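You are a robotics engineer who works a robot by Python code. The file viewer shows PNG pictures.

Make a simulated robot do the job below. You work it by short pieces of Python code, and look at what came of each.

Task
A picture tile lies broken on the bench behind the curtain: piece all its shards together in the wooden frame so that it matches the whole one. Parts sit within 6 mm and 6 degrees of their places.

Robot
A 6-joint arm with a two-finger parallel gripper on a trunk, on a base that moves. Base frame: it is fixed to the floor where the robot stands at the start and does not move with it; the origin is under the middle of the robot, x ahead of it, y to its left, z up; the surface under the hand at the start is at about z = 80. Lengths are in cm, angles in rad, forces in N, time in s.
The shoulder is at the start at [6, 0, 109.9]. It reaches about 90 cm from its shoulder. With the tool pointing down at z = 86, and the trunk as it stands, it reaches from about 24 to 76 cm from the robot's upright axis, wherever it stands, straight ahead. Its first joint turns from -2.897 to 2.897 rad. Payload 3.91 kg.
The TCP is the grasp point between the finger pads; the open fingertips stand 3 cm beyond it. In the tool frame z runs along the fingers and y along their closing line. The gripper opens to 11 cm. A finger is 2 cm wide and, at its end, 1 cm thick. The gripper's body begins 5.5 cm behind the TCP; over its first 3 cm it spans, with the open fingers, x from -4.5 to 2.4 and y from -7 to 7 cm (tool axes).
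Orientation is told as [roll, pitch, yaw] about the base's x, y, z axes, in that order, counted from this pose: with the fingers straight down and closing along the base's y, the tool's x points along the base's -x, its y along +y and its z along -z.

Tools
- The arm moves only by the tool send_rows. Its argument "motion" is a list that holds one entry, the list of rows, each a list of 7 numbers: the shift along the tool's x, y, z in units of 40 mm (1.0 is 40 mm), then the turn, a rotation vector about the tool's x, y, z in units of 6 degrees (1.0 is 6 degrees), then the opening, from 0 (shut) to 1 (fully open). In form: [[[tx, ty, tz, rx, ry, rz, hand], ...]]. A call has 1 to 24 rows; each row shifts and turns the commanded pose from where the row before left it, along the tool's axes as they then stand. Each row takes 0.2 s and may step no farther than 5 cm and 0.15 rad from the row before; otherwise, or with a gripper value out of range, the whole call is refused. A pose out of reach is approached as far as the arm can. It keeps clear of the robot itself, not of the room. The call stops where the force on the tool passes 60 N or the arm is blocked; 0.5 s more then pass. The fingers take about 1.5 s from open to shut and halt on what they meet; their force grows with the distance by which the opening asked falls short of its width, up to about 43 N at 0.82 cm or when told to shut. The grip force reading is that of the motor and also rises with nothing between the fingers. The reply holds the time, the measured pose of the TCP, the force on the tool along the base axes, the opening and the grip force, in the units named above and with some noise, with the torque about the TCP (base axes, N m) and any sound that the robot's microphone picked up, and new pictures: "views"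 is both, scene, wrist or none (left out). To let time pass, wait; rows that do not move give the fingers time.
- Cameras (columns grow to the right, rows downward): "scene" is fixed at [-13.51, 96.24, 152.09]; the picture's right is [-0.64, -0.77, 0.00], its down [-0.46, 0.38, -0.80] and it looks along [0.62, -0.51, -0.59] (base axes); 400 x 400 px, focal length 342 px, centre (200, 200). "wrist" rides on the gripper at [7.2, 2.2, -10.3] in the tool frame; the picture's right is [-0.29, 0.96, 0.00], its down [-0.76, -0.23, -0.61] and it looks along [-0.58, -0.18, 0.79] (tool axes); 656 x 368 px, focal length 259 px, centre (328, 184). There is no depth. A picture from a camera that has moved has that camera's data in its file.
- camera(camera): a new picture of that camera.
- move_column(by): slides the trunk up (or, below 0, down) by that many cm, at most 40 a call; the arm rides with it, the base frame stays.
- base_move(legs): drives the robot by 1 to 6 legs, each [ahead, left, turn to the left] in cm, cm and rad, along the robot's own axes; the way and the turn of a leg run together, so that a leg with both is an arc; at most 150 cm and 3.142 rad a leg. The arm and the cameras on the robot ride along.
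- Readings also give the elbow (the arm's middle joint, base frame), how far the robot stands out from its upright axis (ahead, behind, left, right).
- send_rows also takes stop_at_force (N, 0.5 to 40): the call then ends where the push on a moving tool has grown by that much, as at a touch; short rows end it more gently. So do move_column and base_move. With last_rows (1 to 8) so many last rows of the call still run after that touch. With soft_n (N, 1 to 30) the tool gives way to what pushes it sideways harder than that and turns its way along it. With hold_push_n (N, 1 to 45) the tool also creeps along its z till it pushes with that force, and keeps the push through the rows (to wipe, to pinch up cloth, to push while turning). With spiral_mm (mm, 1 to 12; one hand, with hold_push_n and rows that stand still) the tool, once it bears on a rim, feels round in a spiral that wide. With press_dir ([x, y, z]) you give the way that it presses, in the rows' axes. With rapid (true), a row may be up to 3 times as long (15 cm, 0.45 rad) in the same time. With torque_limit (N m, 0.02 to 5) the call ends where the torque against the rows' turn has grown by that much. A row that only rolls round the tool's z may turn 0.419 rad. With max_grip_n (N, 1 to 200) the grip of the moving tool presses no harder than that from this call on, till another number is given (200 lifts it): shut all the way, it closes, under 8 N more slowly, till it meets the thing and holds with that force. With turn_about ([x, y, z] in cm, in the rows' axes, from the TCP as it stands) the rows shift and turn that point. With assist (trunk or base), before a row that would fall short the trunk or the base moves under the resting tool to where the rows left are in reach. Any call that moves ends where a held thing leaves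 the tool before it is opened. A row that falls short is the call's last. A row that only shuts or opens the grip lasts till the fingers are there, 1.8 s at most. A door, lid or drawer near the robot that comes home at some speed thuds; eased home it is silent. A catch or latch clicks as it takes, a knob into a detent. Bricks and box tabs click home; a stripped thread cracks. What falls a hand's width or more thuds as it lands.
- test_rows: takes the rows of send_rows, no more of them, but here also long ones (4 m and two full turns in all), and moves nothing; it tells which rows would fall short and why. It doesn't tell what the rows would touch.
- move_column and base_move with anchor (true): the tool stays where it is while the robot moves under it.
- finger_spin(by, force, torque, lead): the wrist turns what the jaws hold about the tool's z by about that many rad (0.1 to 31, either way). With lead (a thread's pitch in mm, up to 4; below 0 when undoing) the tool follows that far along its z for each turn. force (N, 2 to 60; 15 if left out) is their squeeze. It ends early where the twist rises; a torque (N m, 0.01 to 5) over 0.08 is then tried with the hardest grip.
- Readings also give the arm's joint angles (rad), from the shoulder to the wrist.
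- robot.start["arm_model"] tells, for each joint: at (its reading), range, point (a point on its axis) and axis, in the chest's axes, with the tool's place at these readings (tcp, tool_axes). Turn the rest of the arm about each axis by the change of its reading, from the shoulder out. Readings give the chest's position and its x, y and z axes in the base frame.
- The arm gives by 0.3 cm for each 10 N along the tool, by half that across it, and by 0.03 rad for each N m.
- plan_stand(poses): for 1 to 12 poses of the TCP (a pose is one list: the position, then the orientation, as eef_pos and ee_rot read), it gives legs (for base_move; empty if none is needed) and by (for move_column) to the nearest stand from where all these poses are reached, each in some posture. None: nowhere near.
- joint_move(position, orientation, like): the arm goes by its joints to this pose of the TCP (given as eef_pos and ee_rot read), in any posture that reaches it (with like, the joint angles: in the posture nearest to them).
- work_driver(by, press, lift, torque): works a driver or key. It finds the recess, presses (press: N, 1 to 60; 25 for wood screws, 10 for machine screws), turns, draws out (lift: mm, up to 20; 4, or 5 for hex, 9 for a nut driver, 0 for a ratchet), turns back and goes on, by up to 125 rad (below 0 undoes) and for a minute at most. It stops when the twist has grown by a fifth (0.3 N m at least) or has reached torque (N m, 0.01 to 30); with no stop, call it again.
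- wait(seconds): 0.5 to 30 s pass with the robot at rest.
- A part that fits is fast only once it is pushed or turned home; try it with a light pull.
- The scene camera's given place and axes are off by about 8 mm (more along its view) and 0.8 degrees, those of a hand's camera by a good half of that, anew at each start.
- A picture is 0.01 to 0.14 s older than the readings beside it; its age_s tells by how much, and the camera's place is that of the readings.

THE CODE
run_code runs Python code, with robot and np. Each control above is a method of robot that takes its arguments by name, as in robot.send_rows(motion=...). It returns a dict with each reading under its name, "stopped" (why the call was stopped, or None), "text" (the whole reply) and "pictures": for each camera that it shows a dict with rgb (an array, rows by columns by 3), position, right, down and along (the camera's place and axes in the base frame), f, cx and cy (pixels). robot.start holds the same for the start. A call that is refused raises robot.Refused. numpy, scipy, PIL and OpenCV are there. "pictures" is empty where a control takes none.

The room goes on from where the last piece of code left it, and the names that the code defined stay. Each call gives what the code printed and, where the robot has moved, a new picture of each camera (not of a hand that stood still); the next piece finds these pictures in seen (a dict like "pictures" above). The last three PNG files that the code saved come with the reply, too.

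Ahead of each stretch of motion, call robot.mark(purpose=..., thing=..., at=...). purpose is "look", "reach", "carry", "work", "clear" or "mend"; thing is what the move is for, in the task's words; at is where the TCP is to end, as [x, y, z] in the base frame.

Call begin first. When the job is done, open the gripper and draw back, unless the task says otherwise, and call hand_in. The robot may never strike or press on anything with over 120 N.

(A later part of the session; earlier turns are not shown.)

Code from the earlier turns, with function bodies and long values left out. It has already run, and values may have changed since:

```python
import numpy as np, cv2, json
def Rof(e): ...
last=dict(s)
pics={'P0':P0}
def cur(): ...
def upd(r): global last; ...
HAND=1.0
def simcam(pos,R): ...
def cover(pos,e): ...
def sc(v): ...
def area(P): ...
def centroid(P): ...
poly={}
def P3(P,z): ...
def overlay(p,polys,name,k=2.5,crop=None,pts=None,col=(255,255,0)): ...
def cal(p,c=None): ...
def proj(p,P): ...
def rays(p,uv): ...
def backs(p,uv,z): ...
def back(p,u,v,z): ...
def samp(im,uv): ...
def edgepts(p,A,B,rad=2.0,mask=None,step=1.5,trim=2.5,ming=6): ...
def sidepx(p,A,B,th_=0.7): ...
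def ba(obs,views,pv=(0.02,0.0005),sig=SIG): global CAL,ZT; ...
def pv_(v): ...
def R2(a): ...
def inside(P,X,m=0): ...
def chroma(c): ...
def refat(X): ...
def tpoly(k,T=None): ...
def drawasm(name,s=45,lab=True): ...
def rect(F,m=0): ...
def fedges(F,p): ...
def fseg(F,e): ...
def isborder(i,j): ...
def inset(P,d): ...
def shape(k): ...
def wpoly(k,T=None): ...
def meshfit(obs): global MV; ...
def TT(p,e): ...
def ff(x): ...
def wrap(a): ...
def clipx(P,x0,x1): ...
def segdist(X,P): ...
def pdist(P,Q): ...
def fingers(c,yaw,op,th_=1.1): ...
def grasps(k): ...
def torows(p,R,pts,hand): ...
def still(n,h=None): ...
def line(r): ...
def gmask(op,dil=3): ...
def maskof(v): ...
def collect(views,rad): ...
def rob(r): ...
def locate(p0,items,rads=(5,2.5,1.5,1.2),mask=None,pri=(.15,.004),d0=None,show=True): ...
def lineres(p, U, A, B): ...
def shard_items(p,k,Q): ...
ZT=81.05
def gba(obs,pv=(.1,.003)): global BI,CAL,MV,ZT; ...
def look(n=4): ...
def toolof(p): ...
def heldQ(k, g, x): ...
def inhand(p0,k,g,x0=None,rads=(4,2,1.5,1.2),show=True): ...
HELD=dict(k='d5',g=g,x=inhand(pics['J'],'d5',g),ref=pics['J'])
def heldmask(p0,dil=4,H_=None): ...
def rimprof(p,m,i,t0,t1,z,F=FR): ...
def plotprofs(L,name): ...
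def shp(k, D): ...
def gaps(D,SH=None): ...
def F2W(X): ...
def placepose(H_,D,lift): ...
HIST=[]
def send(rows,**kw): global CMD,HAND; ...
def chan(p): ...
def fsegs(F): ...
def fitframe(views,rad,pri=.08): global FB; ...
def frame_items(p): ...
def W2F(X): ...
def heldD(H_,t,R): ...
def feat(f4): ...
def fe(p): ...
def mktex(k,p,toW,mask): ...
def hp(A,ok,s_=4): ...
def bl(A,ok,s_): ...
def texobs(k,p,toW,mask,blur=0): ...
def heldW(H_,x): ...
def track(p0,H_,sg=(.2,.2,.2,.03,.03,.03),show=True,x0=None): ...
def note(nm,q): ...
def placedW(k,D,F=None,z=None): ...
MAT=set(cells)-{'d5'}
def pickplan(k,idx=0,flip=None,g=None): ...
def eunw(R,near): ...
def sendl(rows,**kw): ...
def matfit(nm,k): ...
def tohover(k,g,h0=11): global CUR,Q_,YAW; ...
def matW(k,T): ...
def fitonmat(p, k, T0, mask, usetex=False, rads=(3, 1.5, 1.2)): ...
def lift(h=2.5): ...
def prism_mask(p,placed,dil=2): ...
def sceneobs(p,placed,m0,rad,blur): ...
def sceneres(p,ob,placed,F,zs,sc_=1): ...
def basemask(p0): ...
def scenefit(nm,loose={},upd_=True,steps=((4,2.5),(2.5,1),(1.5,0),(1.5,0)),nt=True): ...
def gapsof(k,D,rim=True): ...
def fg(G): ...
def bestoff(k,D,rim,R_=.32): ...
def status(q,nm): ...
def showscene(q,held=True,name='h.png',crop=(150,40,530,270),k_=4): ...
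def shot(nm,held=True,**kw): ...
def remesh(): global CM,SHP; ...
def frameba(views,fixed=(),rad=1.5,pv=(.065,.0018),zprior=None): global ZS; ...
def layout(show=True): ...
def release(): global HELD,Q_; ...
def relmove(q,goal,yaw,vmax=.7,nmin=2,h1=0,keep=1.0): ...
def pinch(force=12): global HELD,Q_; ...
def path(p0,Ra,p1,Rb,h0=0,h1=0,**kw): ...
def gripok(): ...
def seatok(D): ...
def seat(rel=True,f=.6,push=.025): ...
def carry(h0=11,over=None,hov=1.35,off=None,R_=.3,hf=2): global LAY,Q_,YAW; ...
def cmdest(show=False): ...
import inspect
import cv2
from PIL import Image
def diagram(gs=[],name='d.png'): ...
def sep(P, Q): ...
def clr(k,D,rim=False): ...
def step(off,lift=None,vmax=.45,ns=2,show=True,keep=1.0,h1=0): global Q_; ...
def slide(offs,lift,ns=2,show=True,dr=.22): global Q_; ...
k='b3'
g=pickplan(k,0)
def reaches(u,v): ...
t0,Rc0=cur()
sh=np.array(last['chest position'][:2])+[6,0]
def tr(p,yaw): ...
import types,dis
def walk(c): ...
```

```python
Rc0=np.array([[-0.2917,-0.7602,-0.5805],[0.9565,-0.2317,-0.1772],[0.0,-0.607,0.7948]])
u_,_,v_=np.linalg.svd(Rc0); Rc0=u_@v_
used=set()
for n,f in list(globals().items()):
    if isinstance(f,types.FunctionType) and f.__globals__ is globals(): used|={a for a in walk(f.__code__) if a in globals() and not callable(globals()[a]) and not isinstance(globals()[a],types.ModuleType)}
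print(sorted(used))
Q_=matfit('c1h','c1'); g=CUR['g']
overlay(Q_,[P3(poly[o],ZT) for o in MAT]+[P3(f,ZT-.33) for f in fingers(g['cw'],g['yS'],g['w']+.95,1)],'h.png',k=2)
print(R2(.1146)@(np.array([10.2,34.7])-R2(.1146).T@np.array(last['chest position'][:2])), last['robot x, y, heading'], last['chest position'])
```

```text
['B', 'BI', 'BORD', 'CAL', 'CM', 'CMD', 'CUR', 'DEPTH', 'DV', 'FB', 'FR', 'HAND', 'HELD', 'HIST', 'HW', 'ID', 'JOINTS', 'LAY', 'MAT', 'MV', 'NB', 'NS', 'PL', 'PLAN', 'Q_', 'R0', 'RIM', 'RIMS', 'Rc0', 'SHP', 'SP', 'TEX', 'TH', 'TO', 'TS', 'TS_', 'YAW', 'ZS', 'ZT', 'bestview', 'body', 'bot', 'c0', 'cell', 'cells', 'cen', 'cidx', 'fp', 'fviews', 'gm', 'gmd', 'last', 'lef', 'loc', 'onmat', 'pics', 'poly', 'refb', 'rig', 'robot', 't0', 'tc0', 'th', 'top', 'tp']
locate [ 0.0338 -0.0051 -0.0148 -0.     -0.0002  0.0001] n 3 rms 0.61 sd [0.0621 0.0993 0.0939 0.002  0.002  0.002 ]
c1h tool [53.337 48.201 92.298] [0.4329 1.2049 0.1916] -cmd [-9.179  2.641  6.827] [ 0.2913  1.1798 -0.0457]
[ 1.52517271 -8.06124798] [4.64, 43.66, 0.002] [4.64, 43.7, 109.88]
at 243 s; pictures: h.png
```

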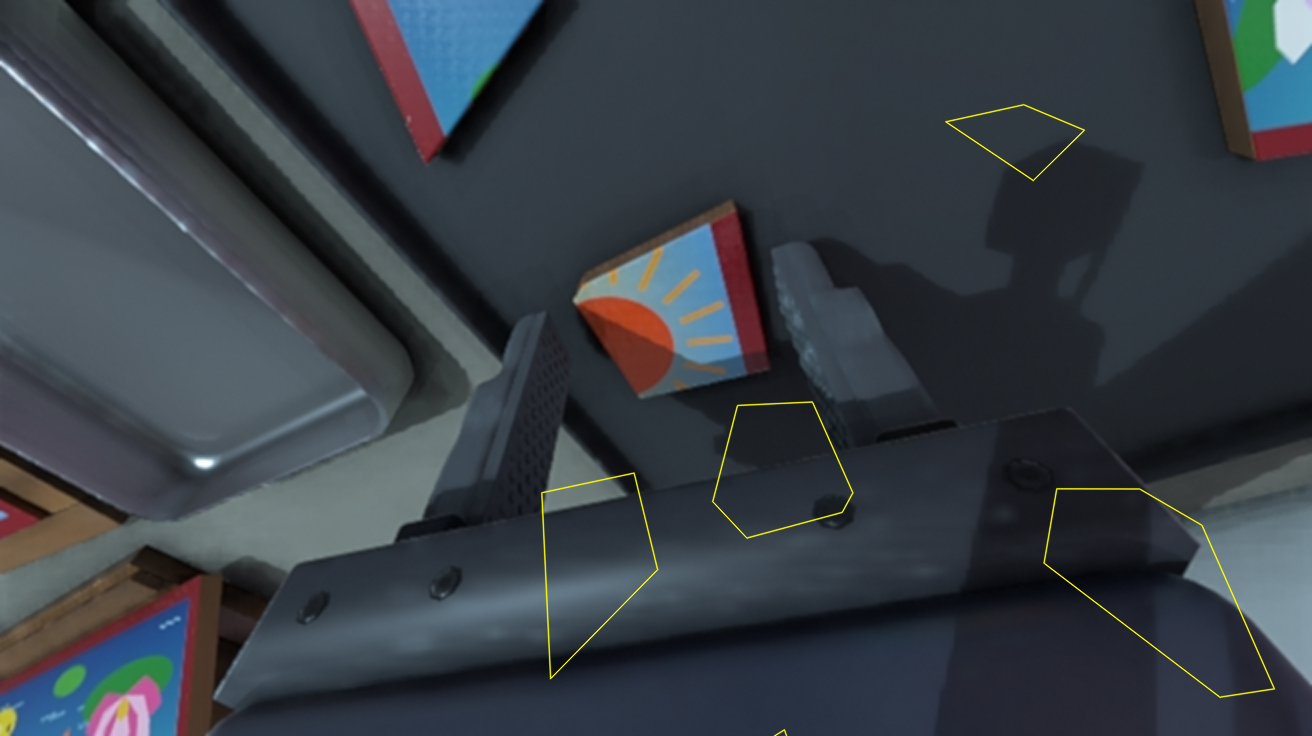

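```python
print(HIST[-1][0],HIST[-2][0]); HIST.pop()
pics['c1h0']=look(); Q_=matfit('c1h0','c1'); del pics['c1h']
overlay(Q_,[P3(poly[o],ZT) for o in MAT]+[P3(f,ZT-.33) for f in fingers(g['cw'],g['yS'],g['w']+.95,1)],'h.png',k=2)
print(cmdest(True))
```

```text
c1h b3r
locate [0.0664 0.0895 0.0006 0.0009 0.0025 0.0024] n 294 rms 0.346 sd [0.0085 0.0083 0.0097 0.001  0.0014 0.0007]
c1h0 tool [62.879 45.677 85.367] [-0.0014 -0.0011 -0.053 ] -cmd [ 0.126  0.164 -0.124] [-0.0013 -0.0011  0.0038]
[-0.0169  0.1305  0.177  -0.0013  0.0028  0.0031  0.0643  0.0194] [0.06  0.064 0.069]
(array([62.75624776, 45.51197989, 85.49133195]), array([[-0.99838954,  0.05673023, -0.00001534],
       [ 0.05673023,  0.99838953, -0.00017601],
       [ 0.00000533, -0.0001766 , -0.99999998]]))
at 243 s; pictures: h.png
```

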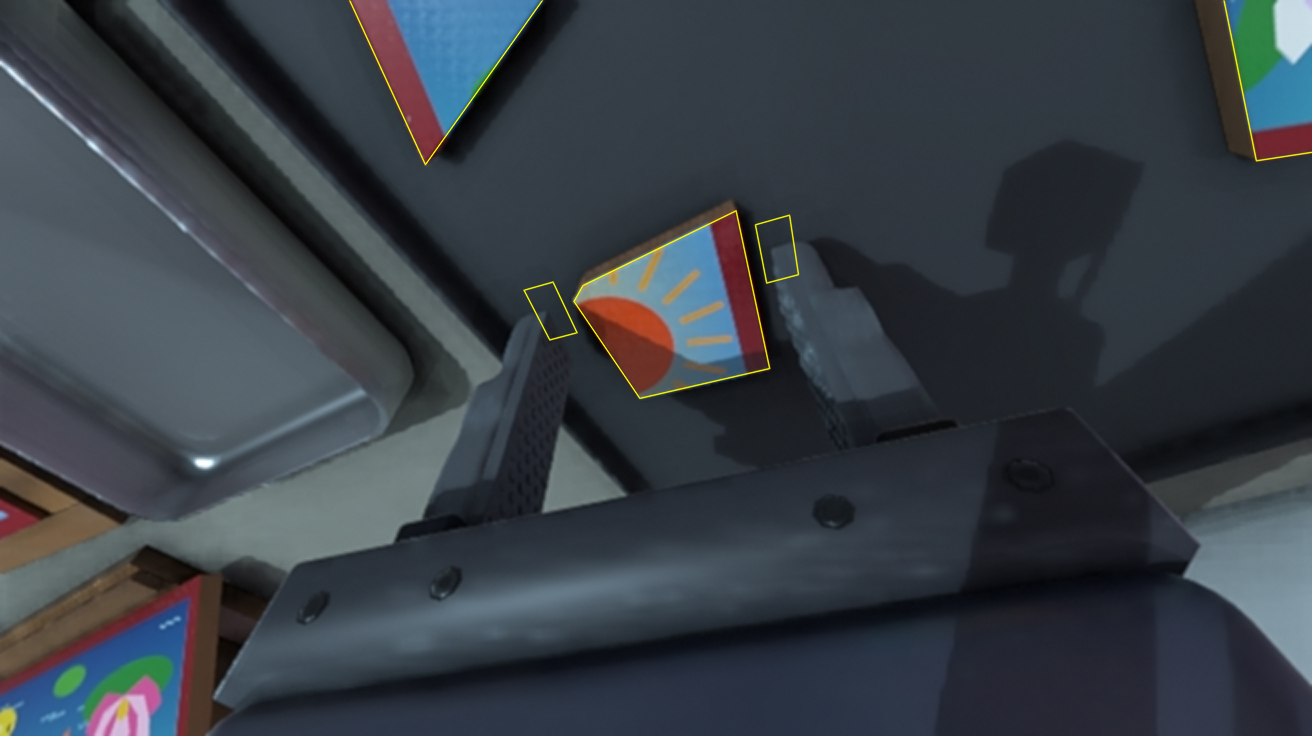

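```python
robot.mark(purpose='reach',thing='shard',at=[float(g['cw'][0]),float(g['cw'][1]),float(ZT+2.67)])
r=upd(robot.base_move(legs=[[1.55,-8.0,0]],anchor=True)); print(r['text'])
CMD=TT(*cur()); HIST.append(None)
pics['c1h']=look(); Q_=matfit('c1h','c1')
overlay(Q_,[P3(poly[o],ZT) for o in MAT]+[P3(f,ZT-.33) for f in fingers(g['cw'],g['yS'],g['w']+.95,1)],'h.png',k=2)
print(R2(.1146).T@np.array(last['chest position'][:2]))
```

```text
t: 245.2
eef_pos: [62.66, 45.44, 85.41]
ee_rot: [-0.002, -0.002, -0.057]
ft_force: [-0.5, -0.3, 0.4]
ft_torque: [0.01, 0.0, 0.02]
gripper_width: 6.45
grip_force: 0.1
joint angles: [-0.185, 1.019, 0.0, 1.319, -0.003, 0.798, 0.25]
elbow: [40.94, 41.06, 131.49]
trunk travel left (down, up): [-53.9, 5.1]
robot x, y, heading: [5.99, 35.76, 0.005]
stands out: [61.9, 29.6, 29.6, 29.6]
chest position: [6.06, 35.59, 109.87]
chest axes: [[1.0, 0.0044, -0.0009], [-0.0044, 1.0, -0.0006], [0.0009, 0.0006, 1.0]]
locate [ 0.1082 -0.0329 -0.0516  0.0004  0.0024  0.0014] n 292 rms 0.287 sd [0.0085 0.0082 0.0099 0.001  0.0014 0.0007]
c1h tool [62.801 45.483 85.379] [-0.0022 -0.001  -0.055 ] -cmd [0. 0. 0.] [0. 0. 0.]
[10.0899424  34.66359419]
at 245 s; pictures: scene, wrist, h.png
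```

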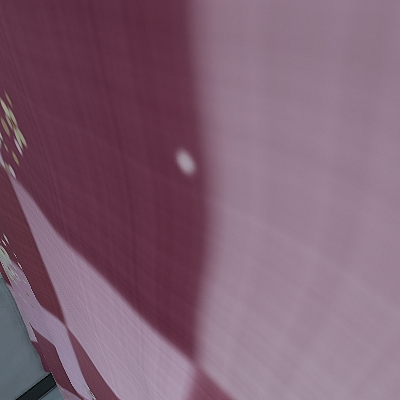

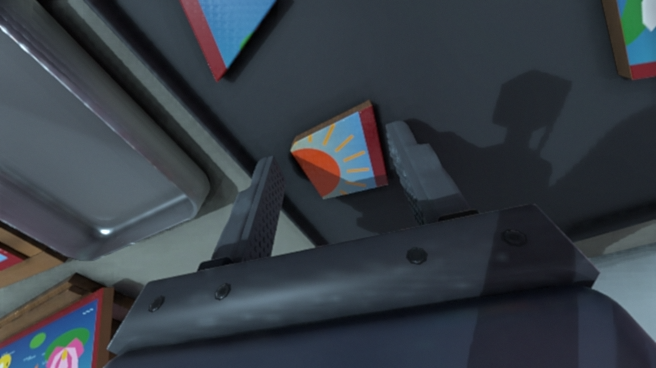

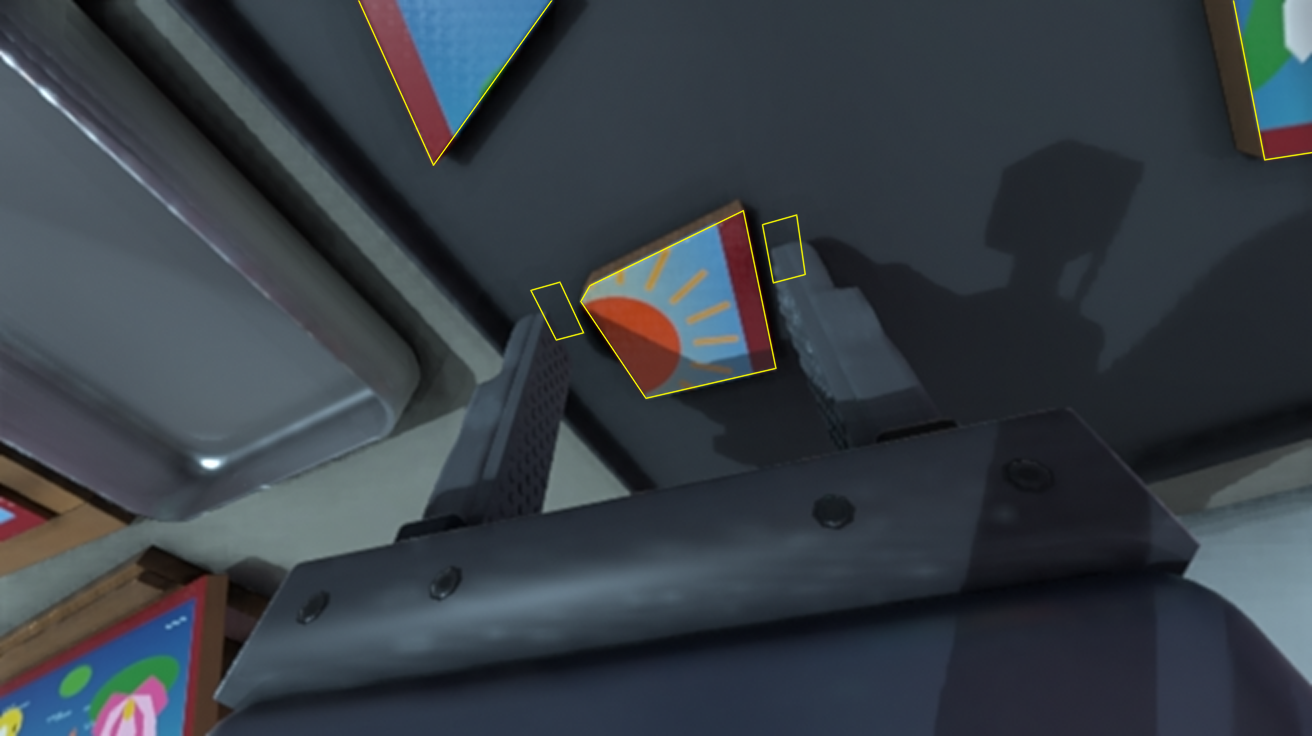

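```python
e_=HIST.pop(); CMD=TT([62.756,45.48,85.48],[0,0,-.0568])
for _ in range(3): HIST.append(('prior',CMD.copy(),CMD.copy()))
HIST.append((e_[0],CMD.copy(),e_[2])); print(cmdest()[0])
pinch(14)
if gripok(): carry()
```

```text
[62.75949857 45.48022033 85.47219368]
on mat shift [ 0.006 -0.    -0.001] rms 0.22
t 248.5 None [62.77, 45.35, 83.75] [0.0, -0.002, -0.057] F [0.03, 0.0, 0.12] w 5.36 12.8 
locate [-0.0017  0.09   -0.05    0.0004 -0.0006 -0.0005] n 118 rms 0.236 sd [0.0114 0.036  0.0612 0.002  0.0019 0.0016]
c1g tool [62.828 45.513 83.679] [ 0.0004 -0.0034 -0.0565] -cmd [ 0.022 -0.023 -0.123] [ 0.0002 -0.0027  0.0024]
miss [ 0.012 -0.031 -0.118]
on mat shift [-0.027 -0.093 -0.002] rms 0.41
held [-0.044 -0.064 -2.572 -0.     0.003 -0.003] depth 0.43 w model 5.48
track [ 0.017 -0.003 -0.033  0.002 -0.005  0.001] n 146 rms 0.45 sd [0.019 0.005 0.03  0.005 0.003 0.002]
open joints min 0.009 med 0.062; border [0.06, 9.0, 0.14, 0.14]
target [-0.024  0.021 -0.001] {'a3': [0.05, 0.16], 'd3': [0.04, 0.05], 'top': [0.06, 0.06]} inside [-0.12 -0.27  0.  ] 0.16 over rim [ 0.14 -0.27  0.  ] 0.33 True
t 252.2 None [62.96, -2.71, 85.84] [0.003, 0.002, -1.487] F [0.11, -0.24, -0.52] w 5.36 12.6 
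scene [ 0.0184  0.0636  0.0648  0.0004 -0.0011 -0.0008] n 95 535 rms 0.37 sd [0.011 0.016 0.019] moved {}
c1a tool [62.974 -2.638 85.863] [ 0.0044  0.0011 -1.4874] -cmd [-0.087 -0.236 -0.002] [ 0.0012 -0.0036 -0.0024]
slip [ 0.004 -0.007 -0.014  0.011  0.001  0.003] 
  D [ 0.17  -0.739 -0.004] err [ 0.194 -0.759 -0.003] under 1.31..1.35 tips over tops [0.92 0.89] gaps {'a3': [0.85, 0.93], 'd3': [0.73, 0.73], 'top': [-0.12, -0.15]}
at 252 s; pictures: scene, wrist, h.png
```

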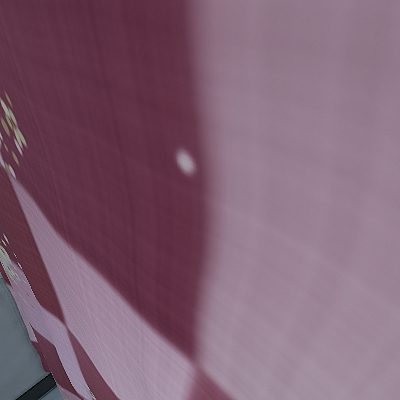

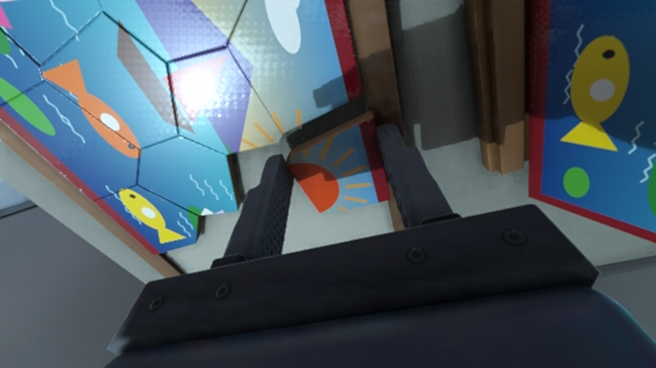

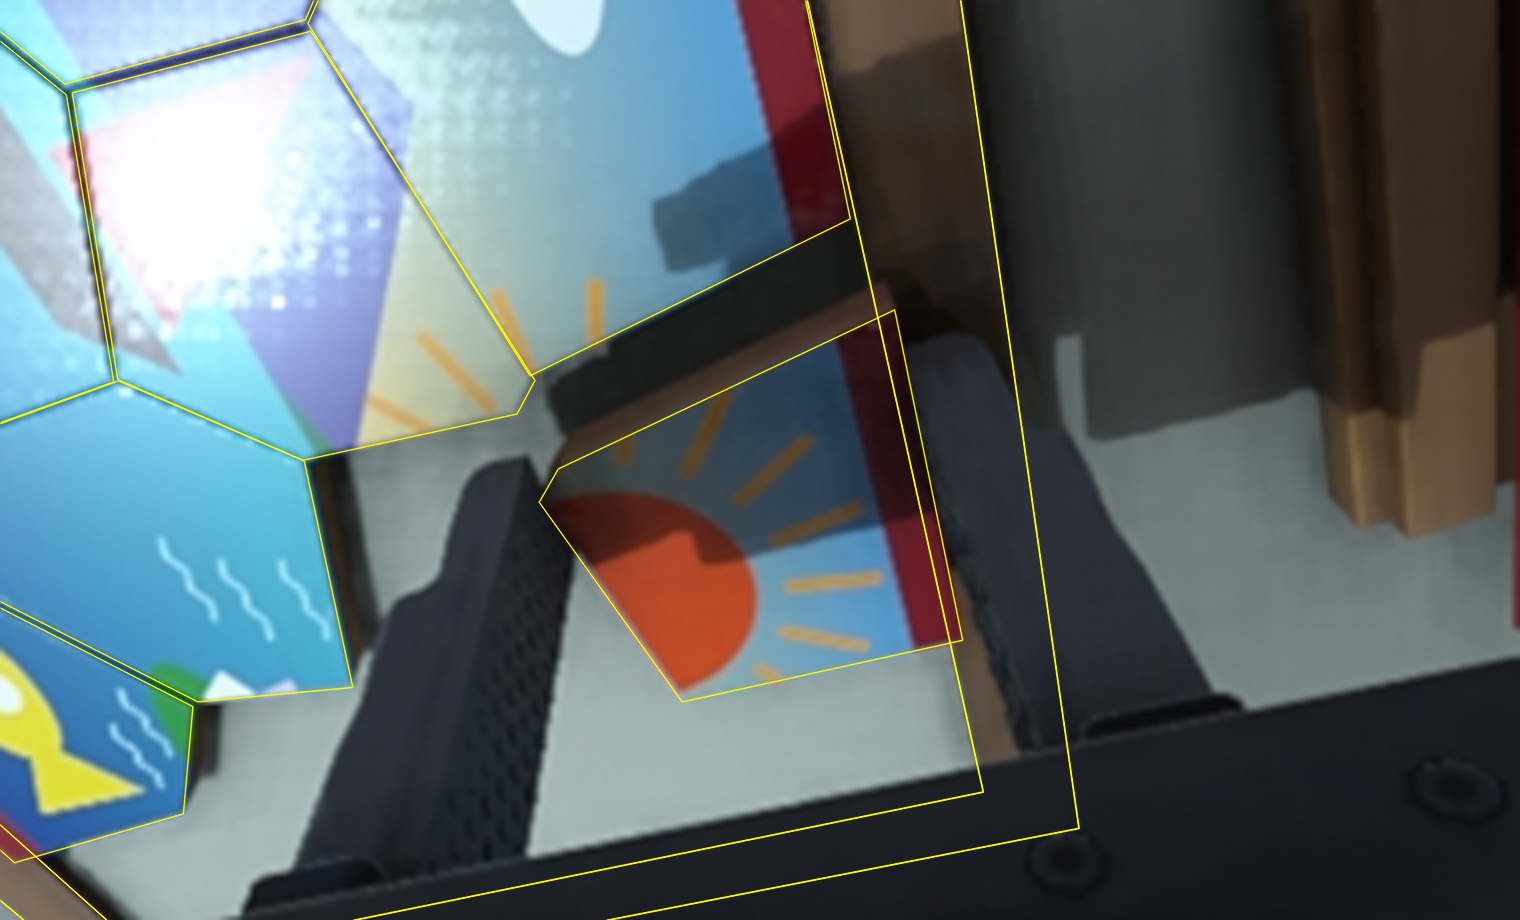

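```python
a_=cv2.resize(pics['c1g']['rgb'][95:215,270:410],None,fx=6,fy=6,interpolation=cv2.INTER_CUBIC); b_=cv2.resize(pics['c1a']['rgb'][95:215,270:410],None,fx=6,fy=6,interpolation=cv2.INTER_CUBIC)
im_=np.hstack([a_,b_]).astype(np.uint8).copy()
for y_ in range(0,720,60): im_[y_,::4]=255
for x_ in range(0,1680,60): im_[::4,x_]=255
Image.fromarray(im_).save('c.png')
print(track(pics['c1a'],HELD,sg=(.2,.2,.3,.08,.08,.03))-HELD['x0'])
```

```text
track [ 0.022 -0.011 -0.049  0.014 -0.004  0.004] n 149 rms 0.43 sd [0.022 0.005 0.035 0.006 0.004 0.002]
[ 0.00486805 -0.00743228 -0.0162346   0.01107928  0.00111377  0.00324807]
at 252 s; pictures: c.png
```

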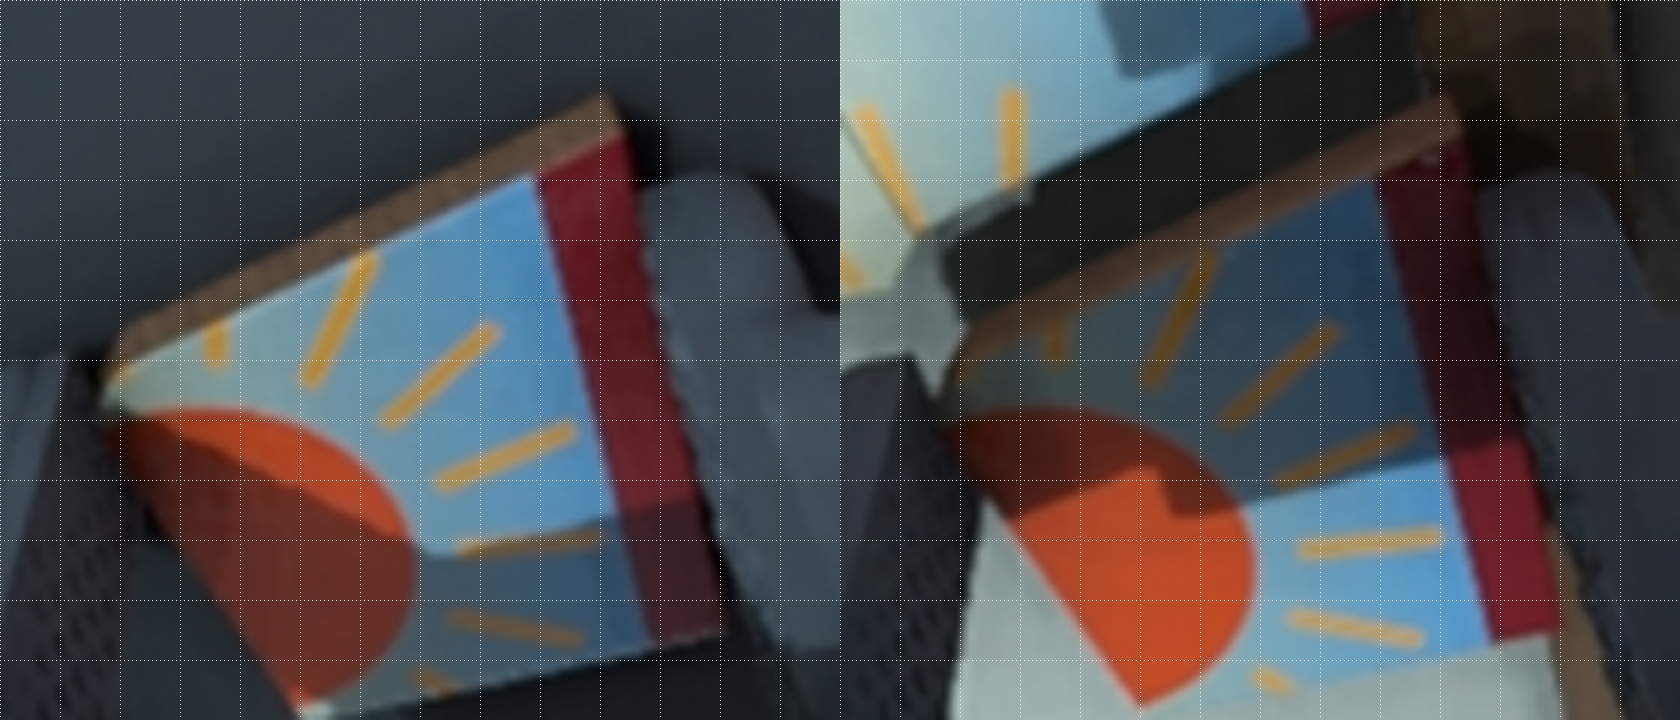

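```python
seat(f=.7,push=.03)
```

```text
move [-0.135  0.567 -0.696] 0.0034
t 253.3 None [62.86, -2.3, 85.31] [0.002, 0.002, -1.478] F [0.15, -0.02, -0.15] w 5.36 12.4 
scene [ 0.0617  0.035  -0.0558 -0.0001 -0.0027 -0.0012] n 87 573 rms 0.38 sd [0.01  0.015 0.018] moved {}
c1s31 tool [62.954 -2.13  85.286] [ 0.0045  0.0009 -1.4783] -cmd [ 0.026 -0.108  0.06 ] [ 0.0019 -0.0037  0.0025]
miss [ 0.115 -0.059  0.118]
slip [ 0.004 -0.007 -0.014  0.011  0.001  0.003] 
  D [ 0.205 -0.229  0.005] err [ 0.229 -0.25   0.006] under 0.73..0.78 tips over tops [0.34 0.31] gaps {'a3': [0.33, 0.45], 'd3': [0.38, 0.39], 'top': [-0.19, -0.16]}
  clear {'a3': 0.33, 'd3': 0.38, 'rim': -0.19}
move [-0.244  0.261 -0.138] -0.0057
t 254.6 None [62.67, -1.92, 85.1] [0.002, 0.003, -1.488] F [0.16, -0.21, -0.28] w 5.36 12.8 
scene [-0.0003  0.0135  0.0287  0.0004 -0.0015 -0.0012] n 92 585 rms 0.41 sd [0.01  0.015 0.018] moved {}
c1s32 tool [62.7   -1.832 85.107] [ 0.0036  0.0031 -1.4892] -cmd [ 0.014 -0.051  0.019] [ 0.0037 -0.0023 -0.0025]
miss [-0.01   0.037 -0.04 ]
slip [ 0.004 -0.006 -0.015  0.01   0.001  0.003] 
  D [-0.04   0.093 -0.006] err [-0.017  0.073 -0.005] under 0.55..0.60 tips over tops [0.16 0.14] gaps {'a3': [0.02, 0.06], 'd3': [-0.03, -0.02], 'top': [0.09, 0.06]}
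  clear {'a3': 0.02, 'd3': -0.03, 'rim': 0.06}
t 255.4 None [62.68, -1.88, 85.12] [0.007, -0.002, -1.488] F [0.19, -0.09, -0.11] w 6.21 0.2 
scene [ 0.0195  0.0123  0.0331 -0.0006 -0.002  -0.0008] n 94 713 rms 0.4 sd [0.01  0.014 0.014] moved {'c1': [0.025, 0.02, -0.01]}
c1r tool [62.702 -1.792 85.124] [ 0.009  -0.003  -1.4888] -cmd [ 0.014 -0.008  0.025] [-0.0017 -0.0073 -0.002 ]
track [ 0.025 -0.008 -0.042  0.011 -0.002  0.002] n 152 rms 0.46 sd [0.022 0.005 0.037 0.006 0.004 0.002]
c1 D [-0.015  0.114 -0.016] drift [ 0.025  0.02  -0.01 ] top height [-0.07 -0.07 -0.05 -0.   -0.02] gaps {'a3': [0.04, 0.03], 'd3': [-0.02, -0.02], 'top': [0.09, 0.0]}
at 255 s; pictures: scene, wrist, h.png
```

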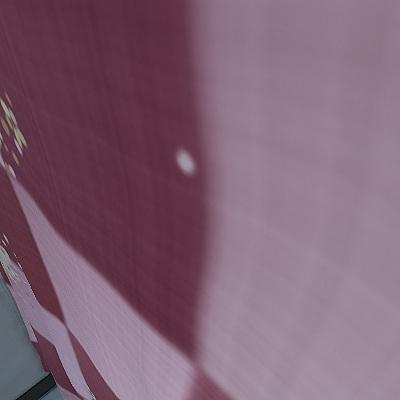

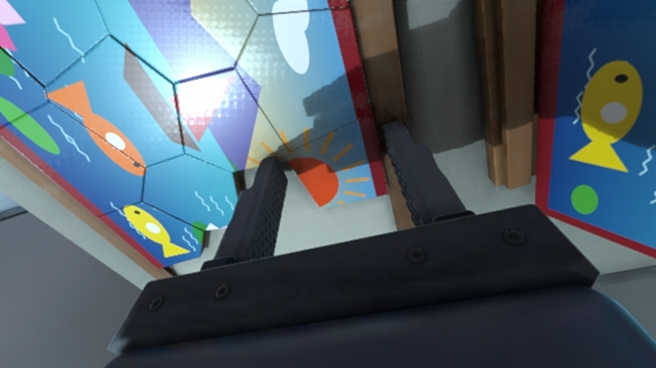

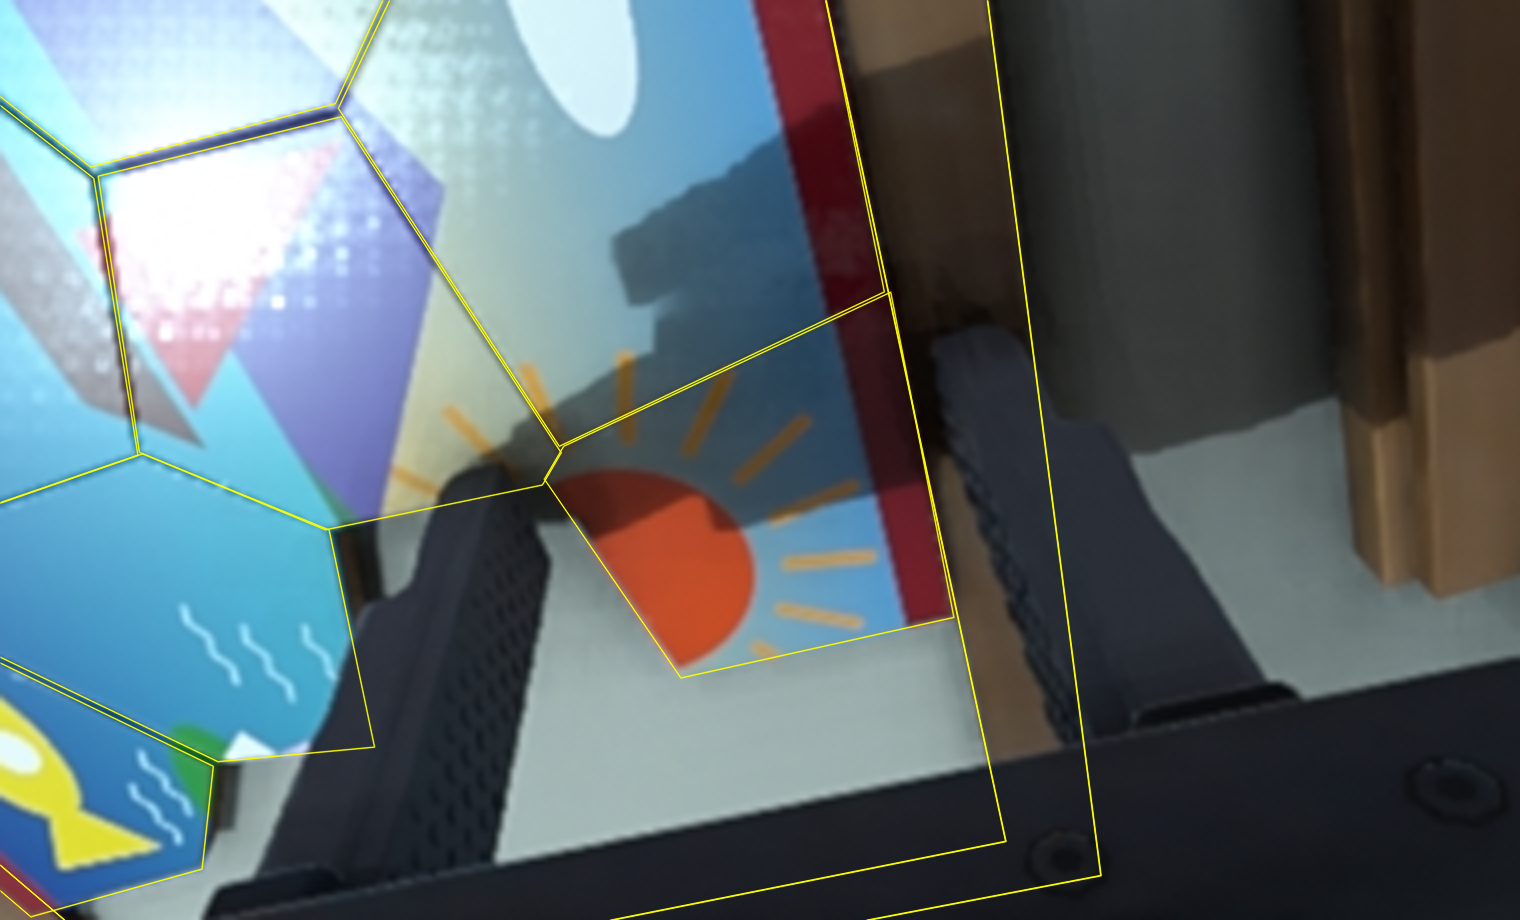

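```python
k='b2'; g=pickplan(k,0); tohover(k,g)
```

```text
b2 w 5.53 s 0.15 yS -0.62 yT -1.83 reach 44.2 61.6 clr [(2.29, 'b1'), (5.36, 'c3')]
t 259.7 None [52.76, 52.57, 85.51] [0.001, -0.005, -0.624] F [-0.05, -0.13, 0.06] w 6.53 0.2 
locate [-0.0007  0.0669  0.003  -0.0019  0.002   0.0004] n 333 rms 0.279 sd [0.0075 0.0104 0.0119 0.0012 0.0013 0.0006]
b2h tool [52.832 52.742 85.474] [-0.0017 -0.0057 -0.6231] -cmd [0.025 0.089 0.003] [-0.0044 -0.0033 -0.0004]
at 260 s; pictures: scene, wrist, h.png
```

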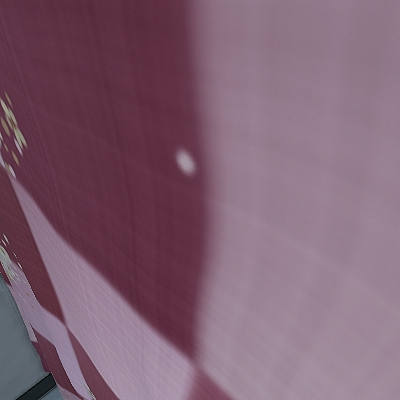

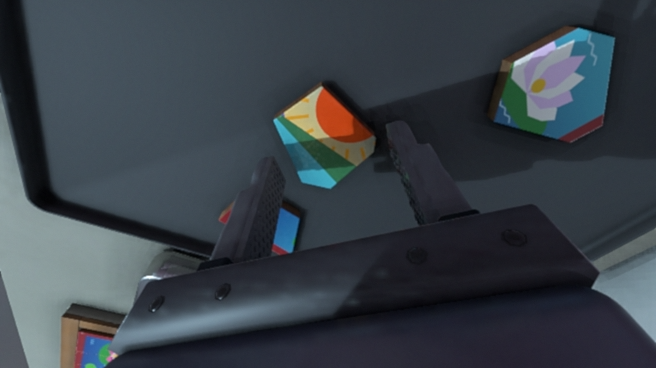

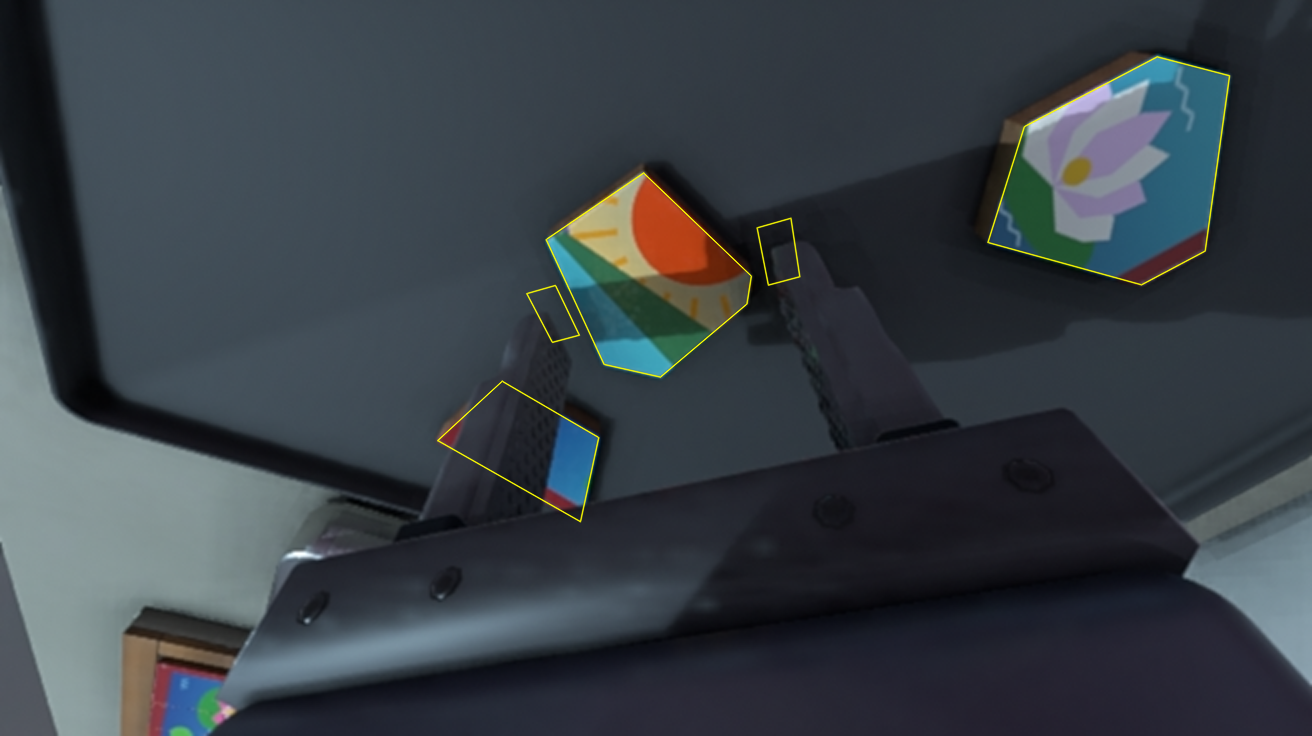

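```python
pinch()
if gripok(): carry(R_=1.1,hf=1.25)
```

```text
on mat shift [ 0.001 -0.     0.   ] rms 0.2
t 262.1 None [52.88, 52.48, 83.79] [-0.007, 0.001, -0.624] F [-0.04, -0.11, 0.05] w 5.46 7.7 
locate [ 0.0498  0.1227 -0.0304  0.002  -0.0005  0.0001] n 203 rms 0.239 sd [0.0141 0.014  0.0252 0.0016 0.0013 0.0012]
b2g tool [52.963 52.603 83.7  ] [-0.0052  0.0017 -0.6235] -cmd [ 0.086  0.06  -0.078] [-0.0028  0.0042 -0.0012]
miss [ 0.098  0.035 -0.097]
on mat shift [0.021 0.022 0.001] rms 0.37
held [-0.051 -0.042 -2.593  0.005 -0.002  0.002] depth 0.41 w model 5.53
track [ 0.025 -0.007 -0.041 -0.001 -0.008  0.002] n 135 rms 0.45 sd [0.017 0.006 0.028 0.005 0.006 0.002]
open joints min 0.013 med 0.064; border [0.06, 9.0, 0.14, 0.15]
target [ 0.046  0.077 -0.008] {'c1': [0.03, 0.06], 'd3': [0.04, 0.06], 'a2': [0.02, 0.01]} inside [-0.12 -1.09  0.  ] 0.27 over rim [-0.12 -1.09  0.  ] 0.27 False
t 266.9 None [58.23, -6.79, 86.07] [0.003, 0.0, -1.837] F [-0.03, -0.04, -0.55] w 5.46 7.3 
scene [ 0.0238 -0.0461  0.0115 -0.0004 -0.002  -0.0013] n 193 427 rms 0.38 sd [0.011 0.012 0.01 ] moved {}
b2a tool [58.395 -6.8   85.974] [ 0.0051  0.0008 -1.8384] -cmd [-0.071 -0.175  0.05 ] [-0.0005 -0.0048  0.0037]
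slip [-0.016  0.004  0.019  0.     0.006 -0.002] 
  D [-0.108 -1.576 -0.004] err [-0.154 -1.652  0.004] under 1.39..1.45 tips over tops [1.03 1.  ] gaps {'c1': [0.43, 0.48], 'd3': [1.71, 1.74], 'a2': [0.44, 0.44]}
at 267 s; pictures: scene, wrist, h.png
```

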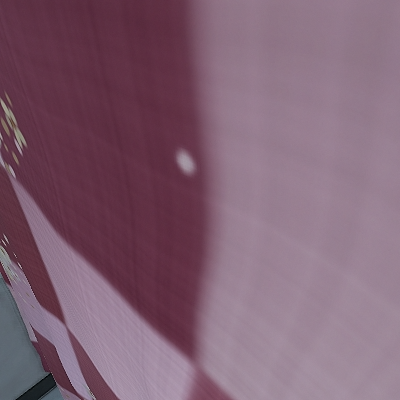

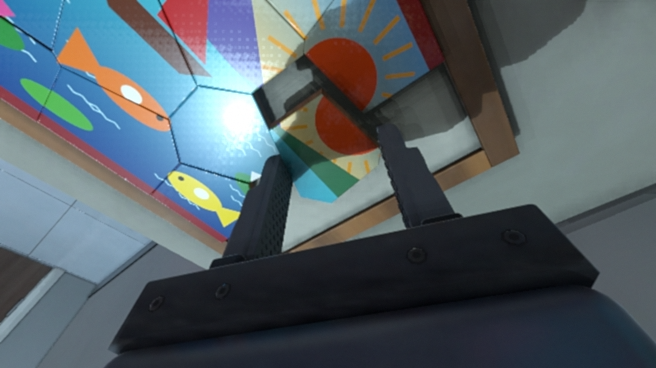

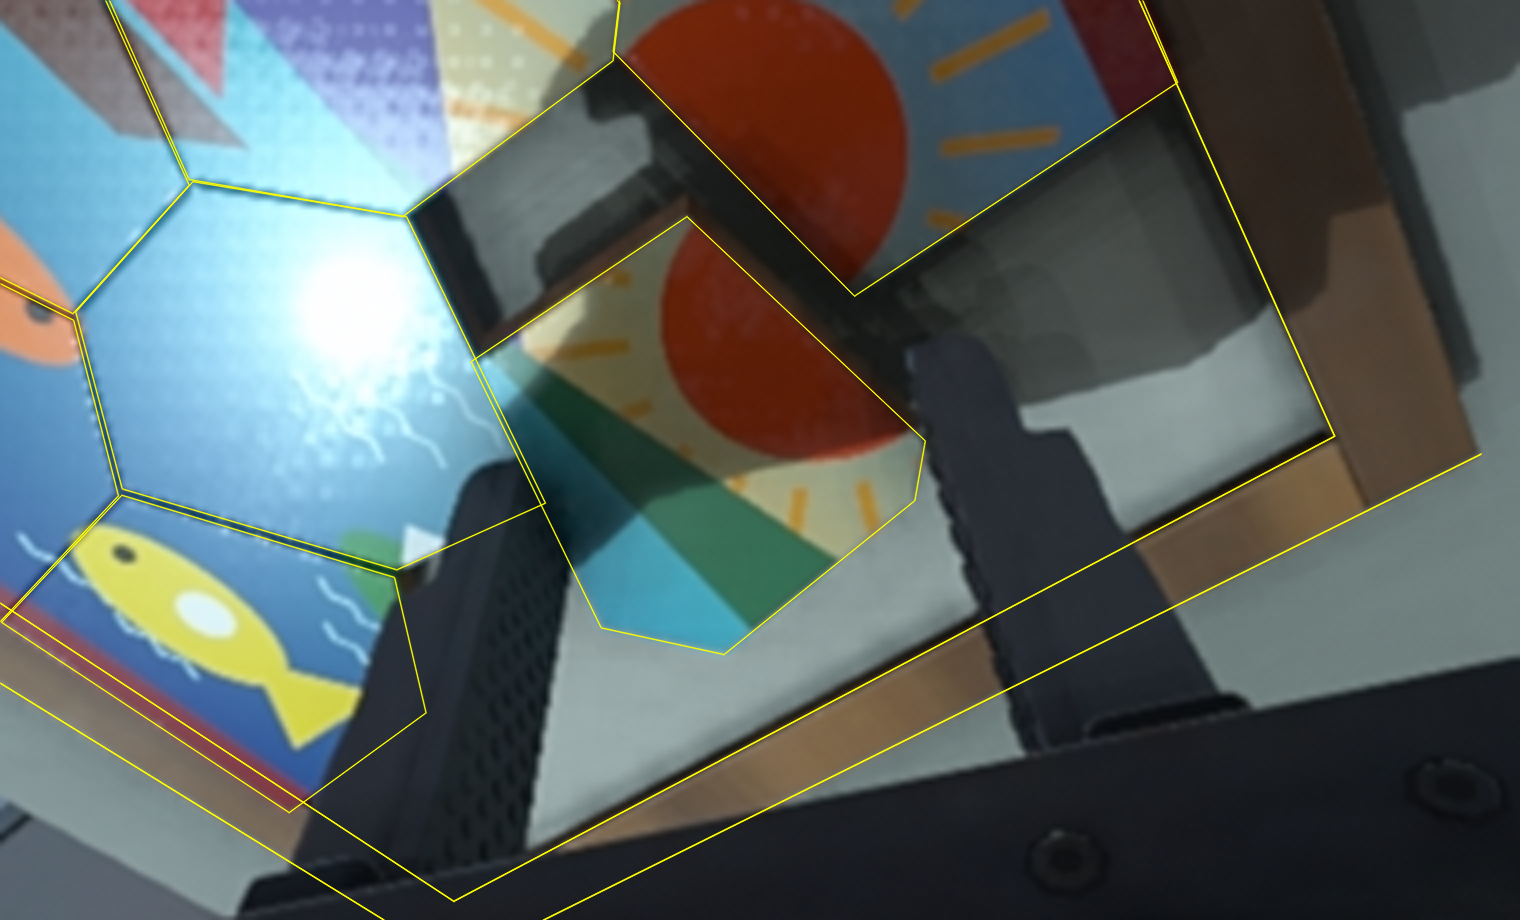

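```python
def calm():
    F=np.array(last.get('mean force',last['ft_force'])); x=track(pics[CUR['nm']],HELD,show=False)-HELD['x0']
    return not last['stopped'] and np.abs(F).max()<2.2 and np.abs(x[:2]).max()<.07 and np.abs(x[3:]).max()<.035
D=step(CUR['off']*.95,lift=.6,keep=.75,show=False)
if calm() and min(clr('b2',D).values())>.1:
    D=slide([[-.02,.02,0]],.59,dr=.28); print(calm(),seatok(D))
else: showscene(Q_)
```

```text
move [-0.     0.612 -0.823] -0.004
t 268.2 None [58.38, -6.21, 85.16] [0.001, 0.002, -1.846] F [0.24, 0.04, -0.89] w 5.46 7.4 
scene [ 0.0713  0.0545 -0.0215  0.0002 -0.0017 -0.0009] n 160 437 rms 0.4 sd [0.01  0.011 0.01 ] moved {}
b2s33 tool [58.497 -6.126 85.107] [ 0.0036  0.0015 -1.8468] -cmd [ 0.04  -0.056 -0.004] [ 0.0004 -0.0035 -0.0008]
miss [ 0.103  0.063 -0.044]
slip [-0.014  0.004  0.018  0.002  0.006 -0.002] 
  D [ 0.05  -0.905 -0.012] err [ 0.004 -0.982 -0.004] under 0.53..0.58 tips over tops [0.16 0.14] gaps {'c1': [0.19, 0.21], 'd3': [1.05, 1.06], 'a2': [0.39, 0.35]}
  clear {'a2': 0.35, 'c1': 0.19}
t 269.5 None [58.27, -5.17, 85.07] [0.003, 0.002, -1.846] F [0.1, -0.39, -0.25] w 5.46 8.0 
scene [ 0.0658 -0.0232  0.0776  0.0003 -0.0007 -0.0012] n 153 466 rms 0.42 sd [0.009 0.011 0.01 ] moved {}
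b2s34 tool [58.385 -5.118 85.118] [ 0.0037  0.001  -1.8467] -cmd [ 0.022 -0.042 -0.022] [-0.0001 -0.0032 -0.0049]
miss [-0.017  0.008 -0.023]
slip [-0.018  0.005  0.024  0.003  0.007 -0.002] 
  D [ 0.023  0.106 -0.012] err [-0.023  0.029 -0.004] under 0.54..0.59 tips over tops [0.17 0.15] gaps {'c1': [0.06, 0.09], 'd3': [0.06, 0.07], 'a2': [0.01, -0.03]}
  clear {'a3': 0.59, 'd3': 0.06, 'a2': -0.03, 'c1': 0.06}
True True
at 270 s; pictures: scene, wrist, h.png
```

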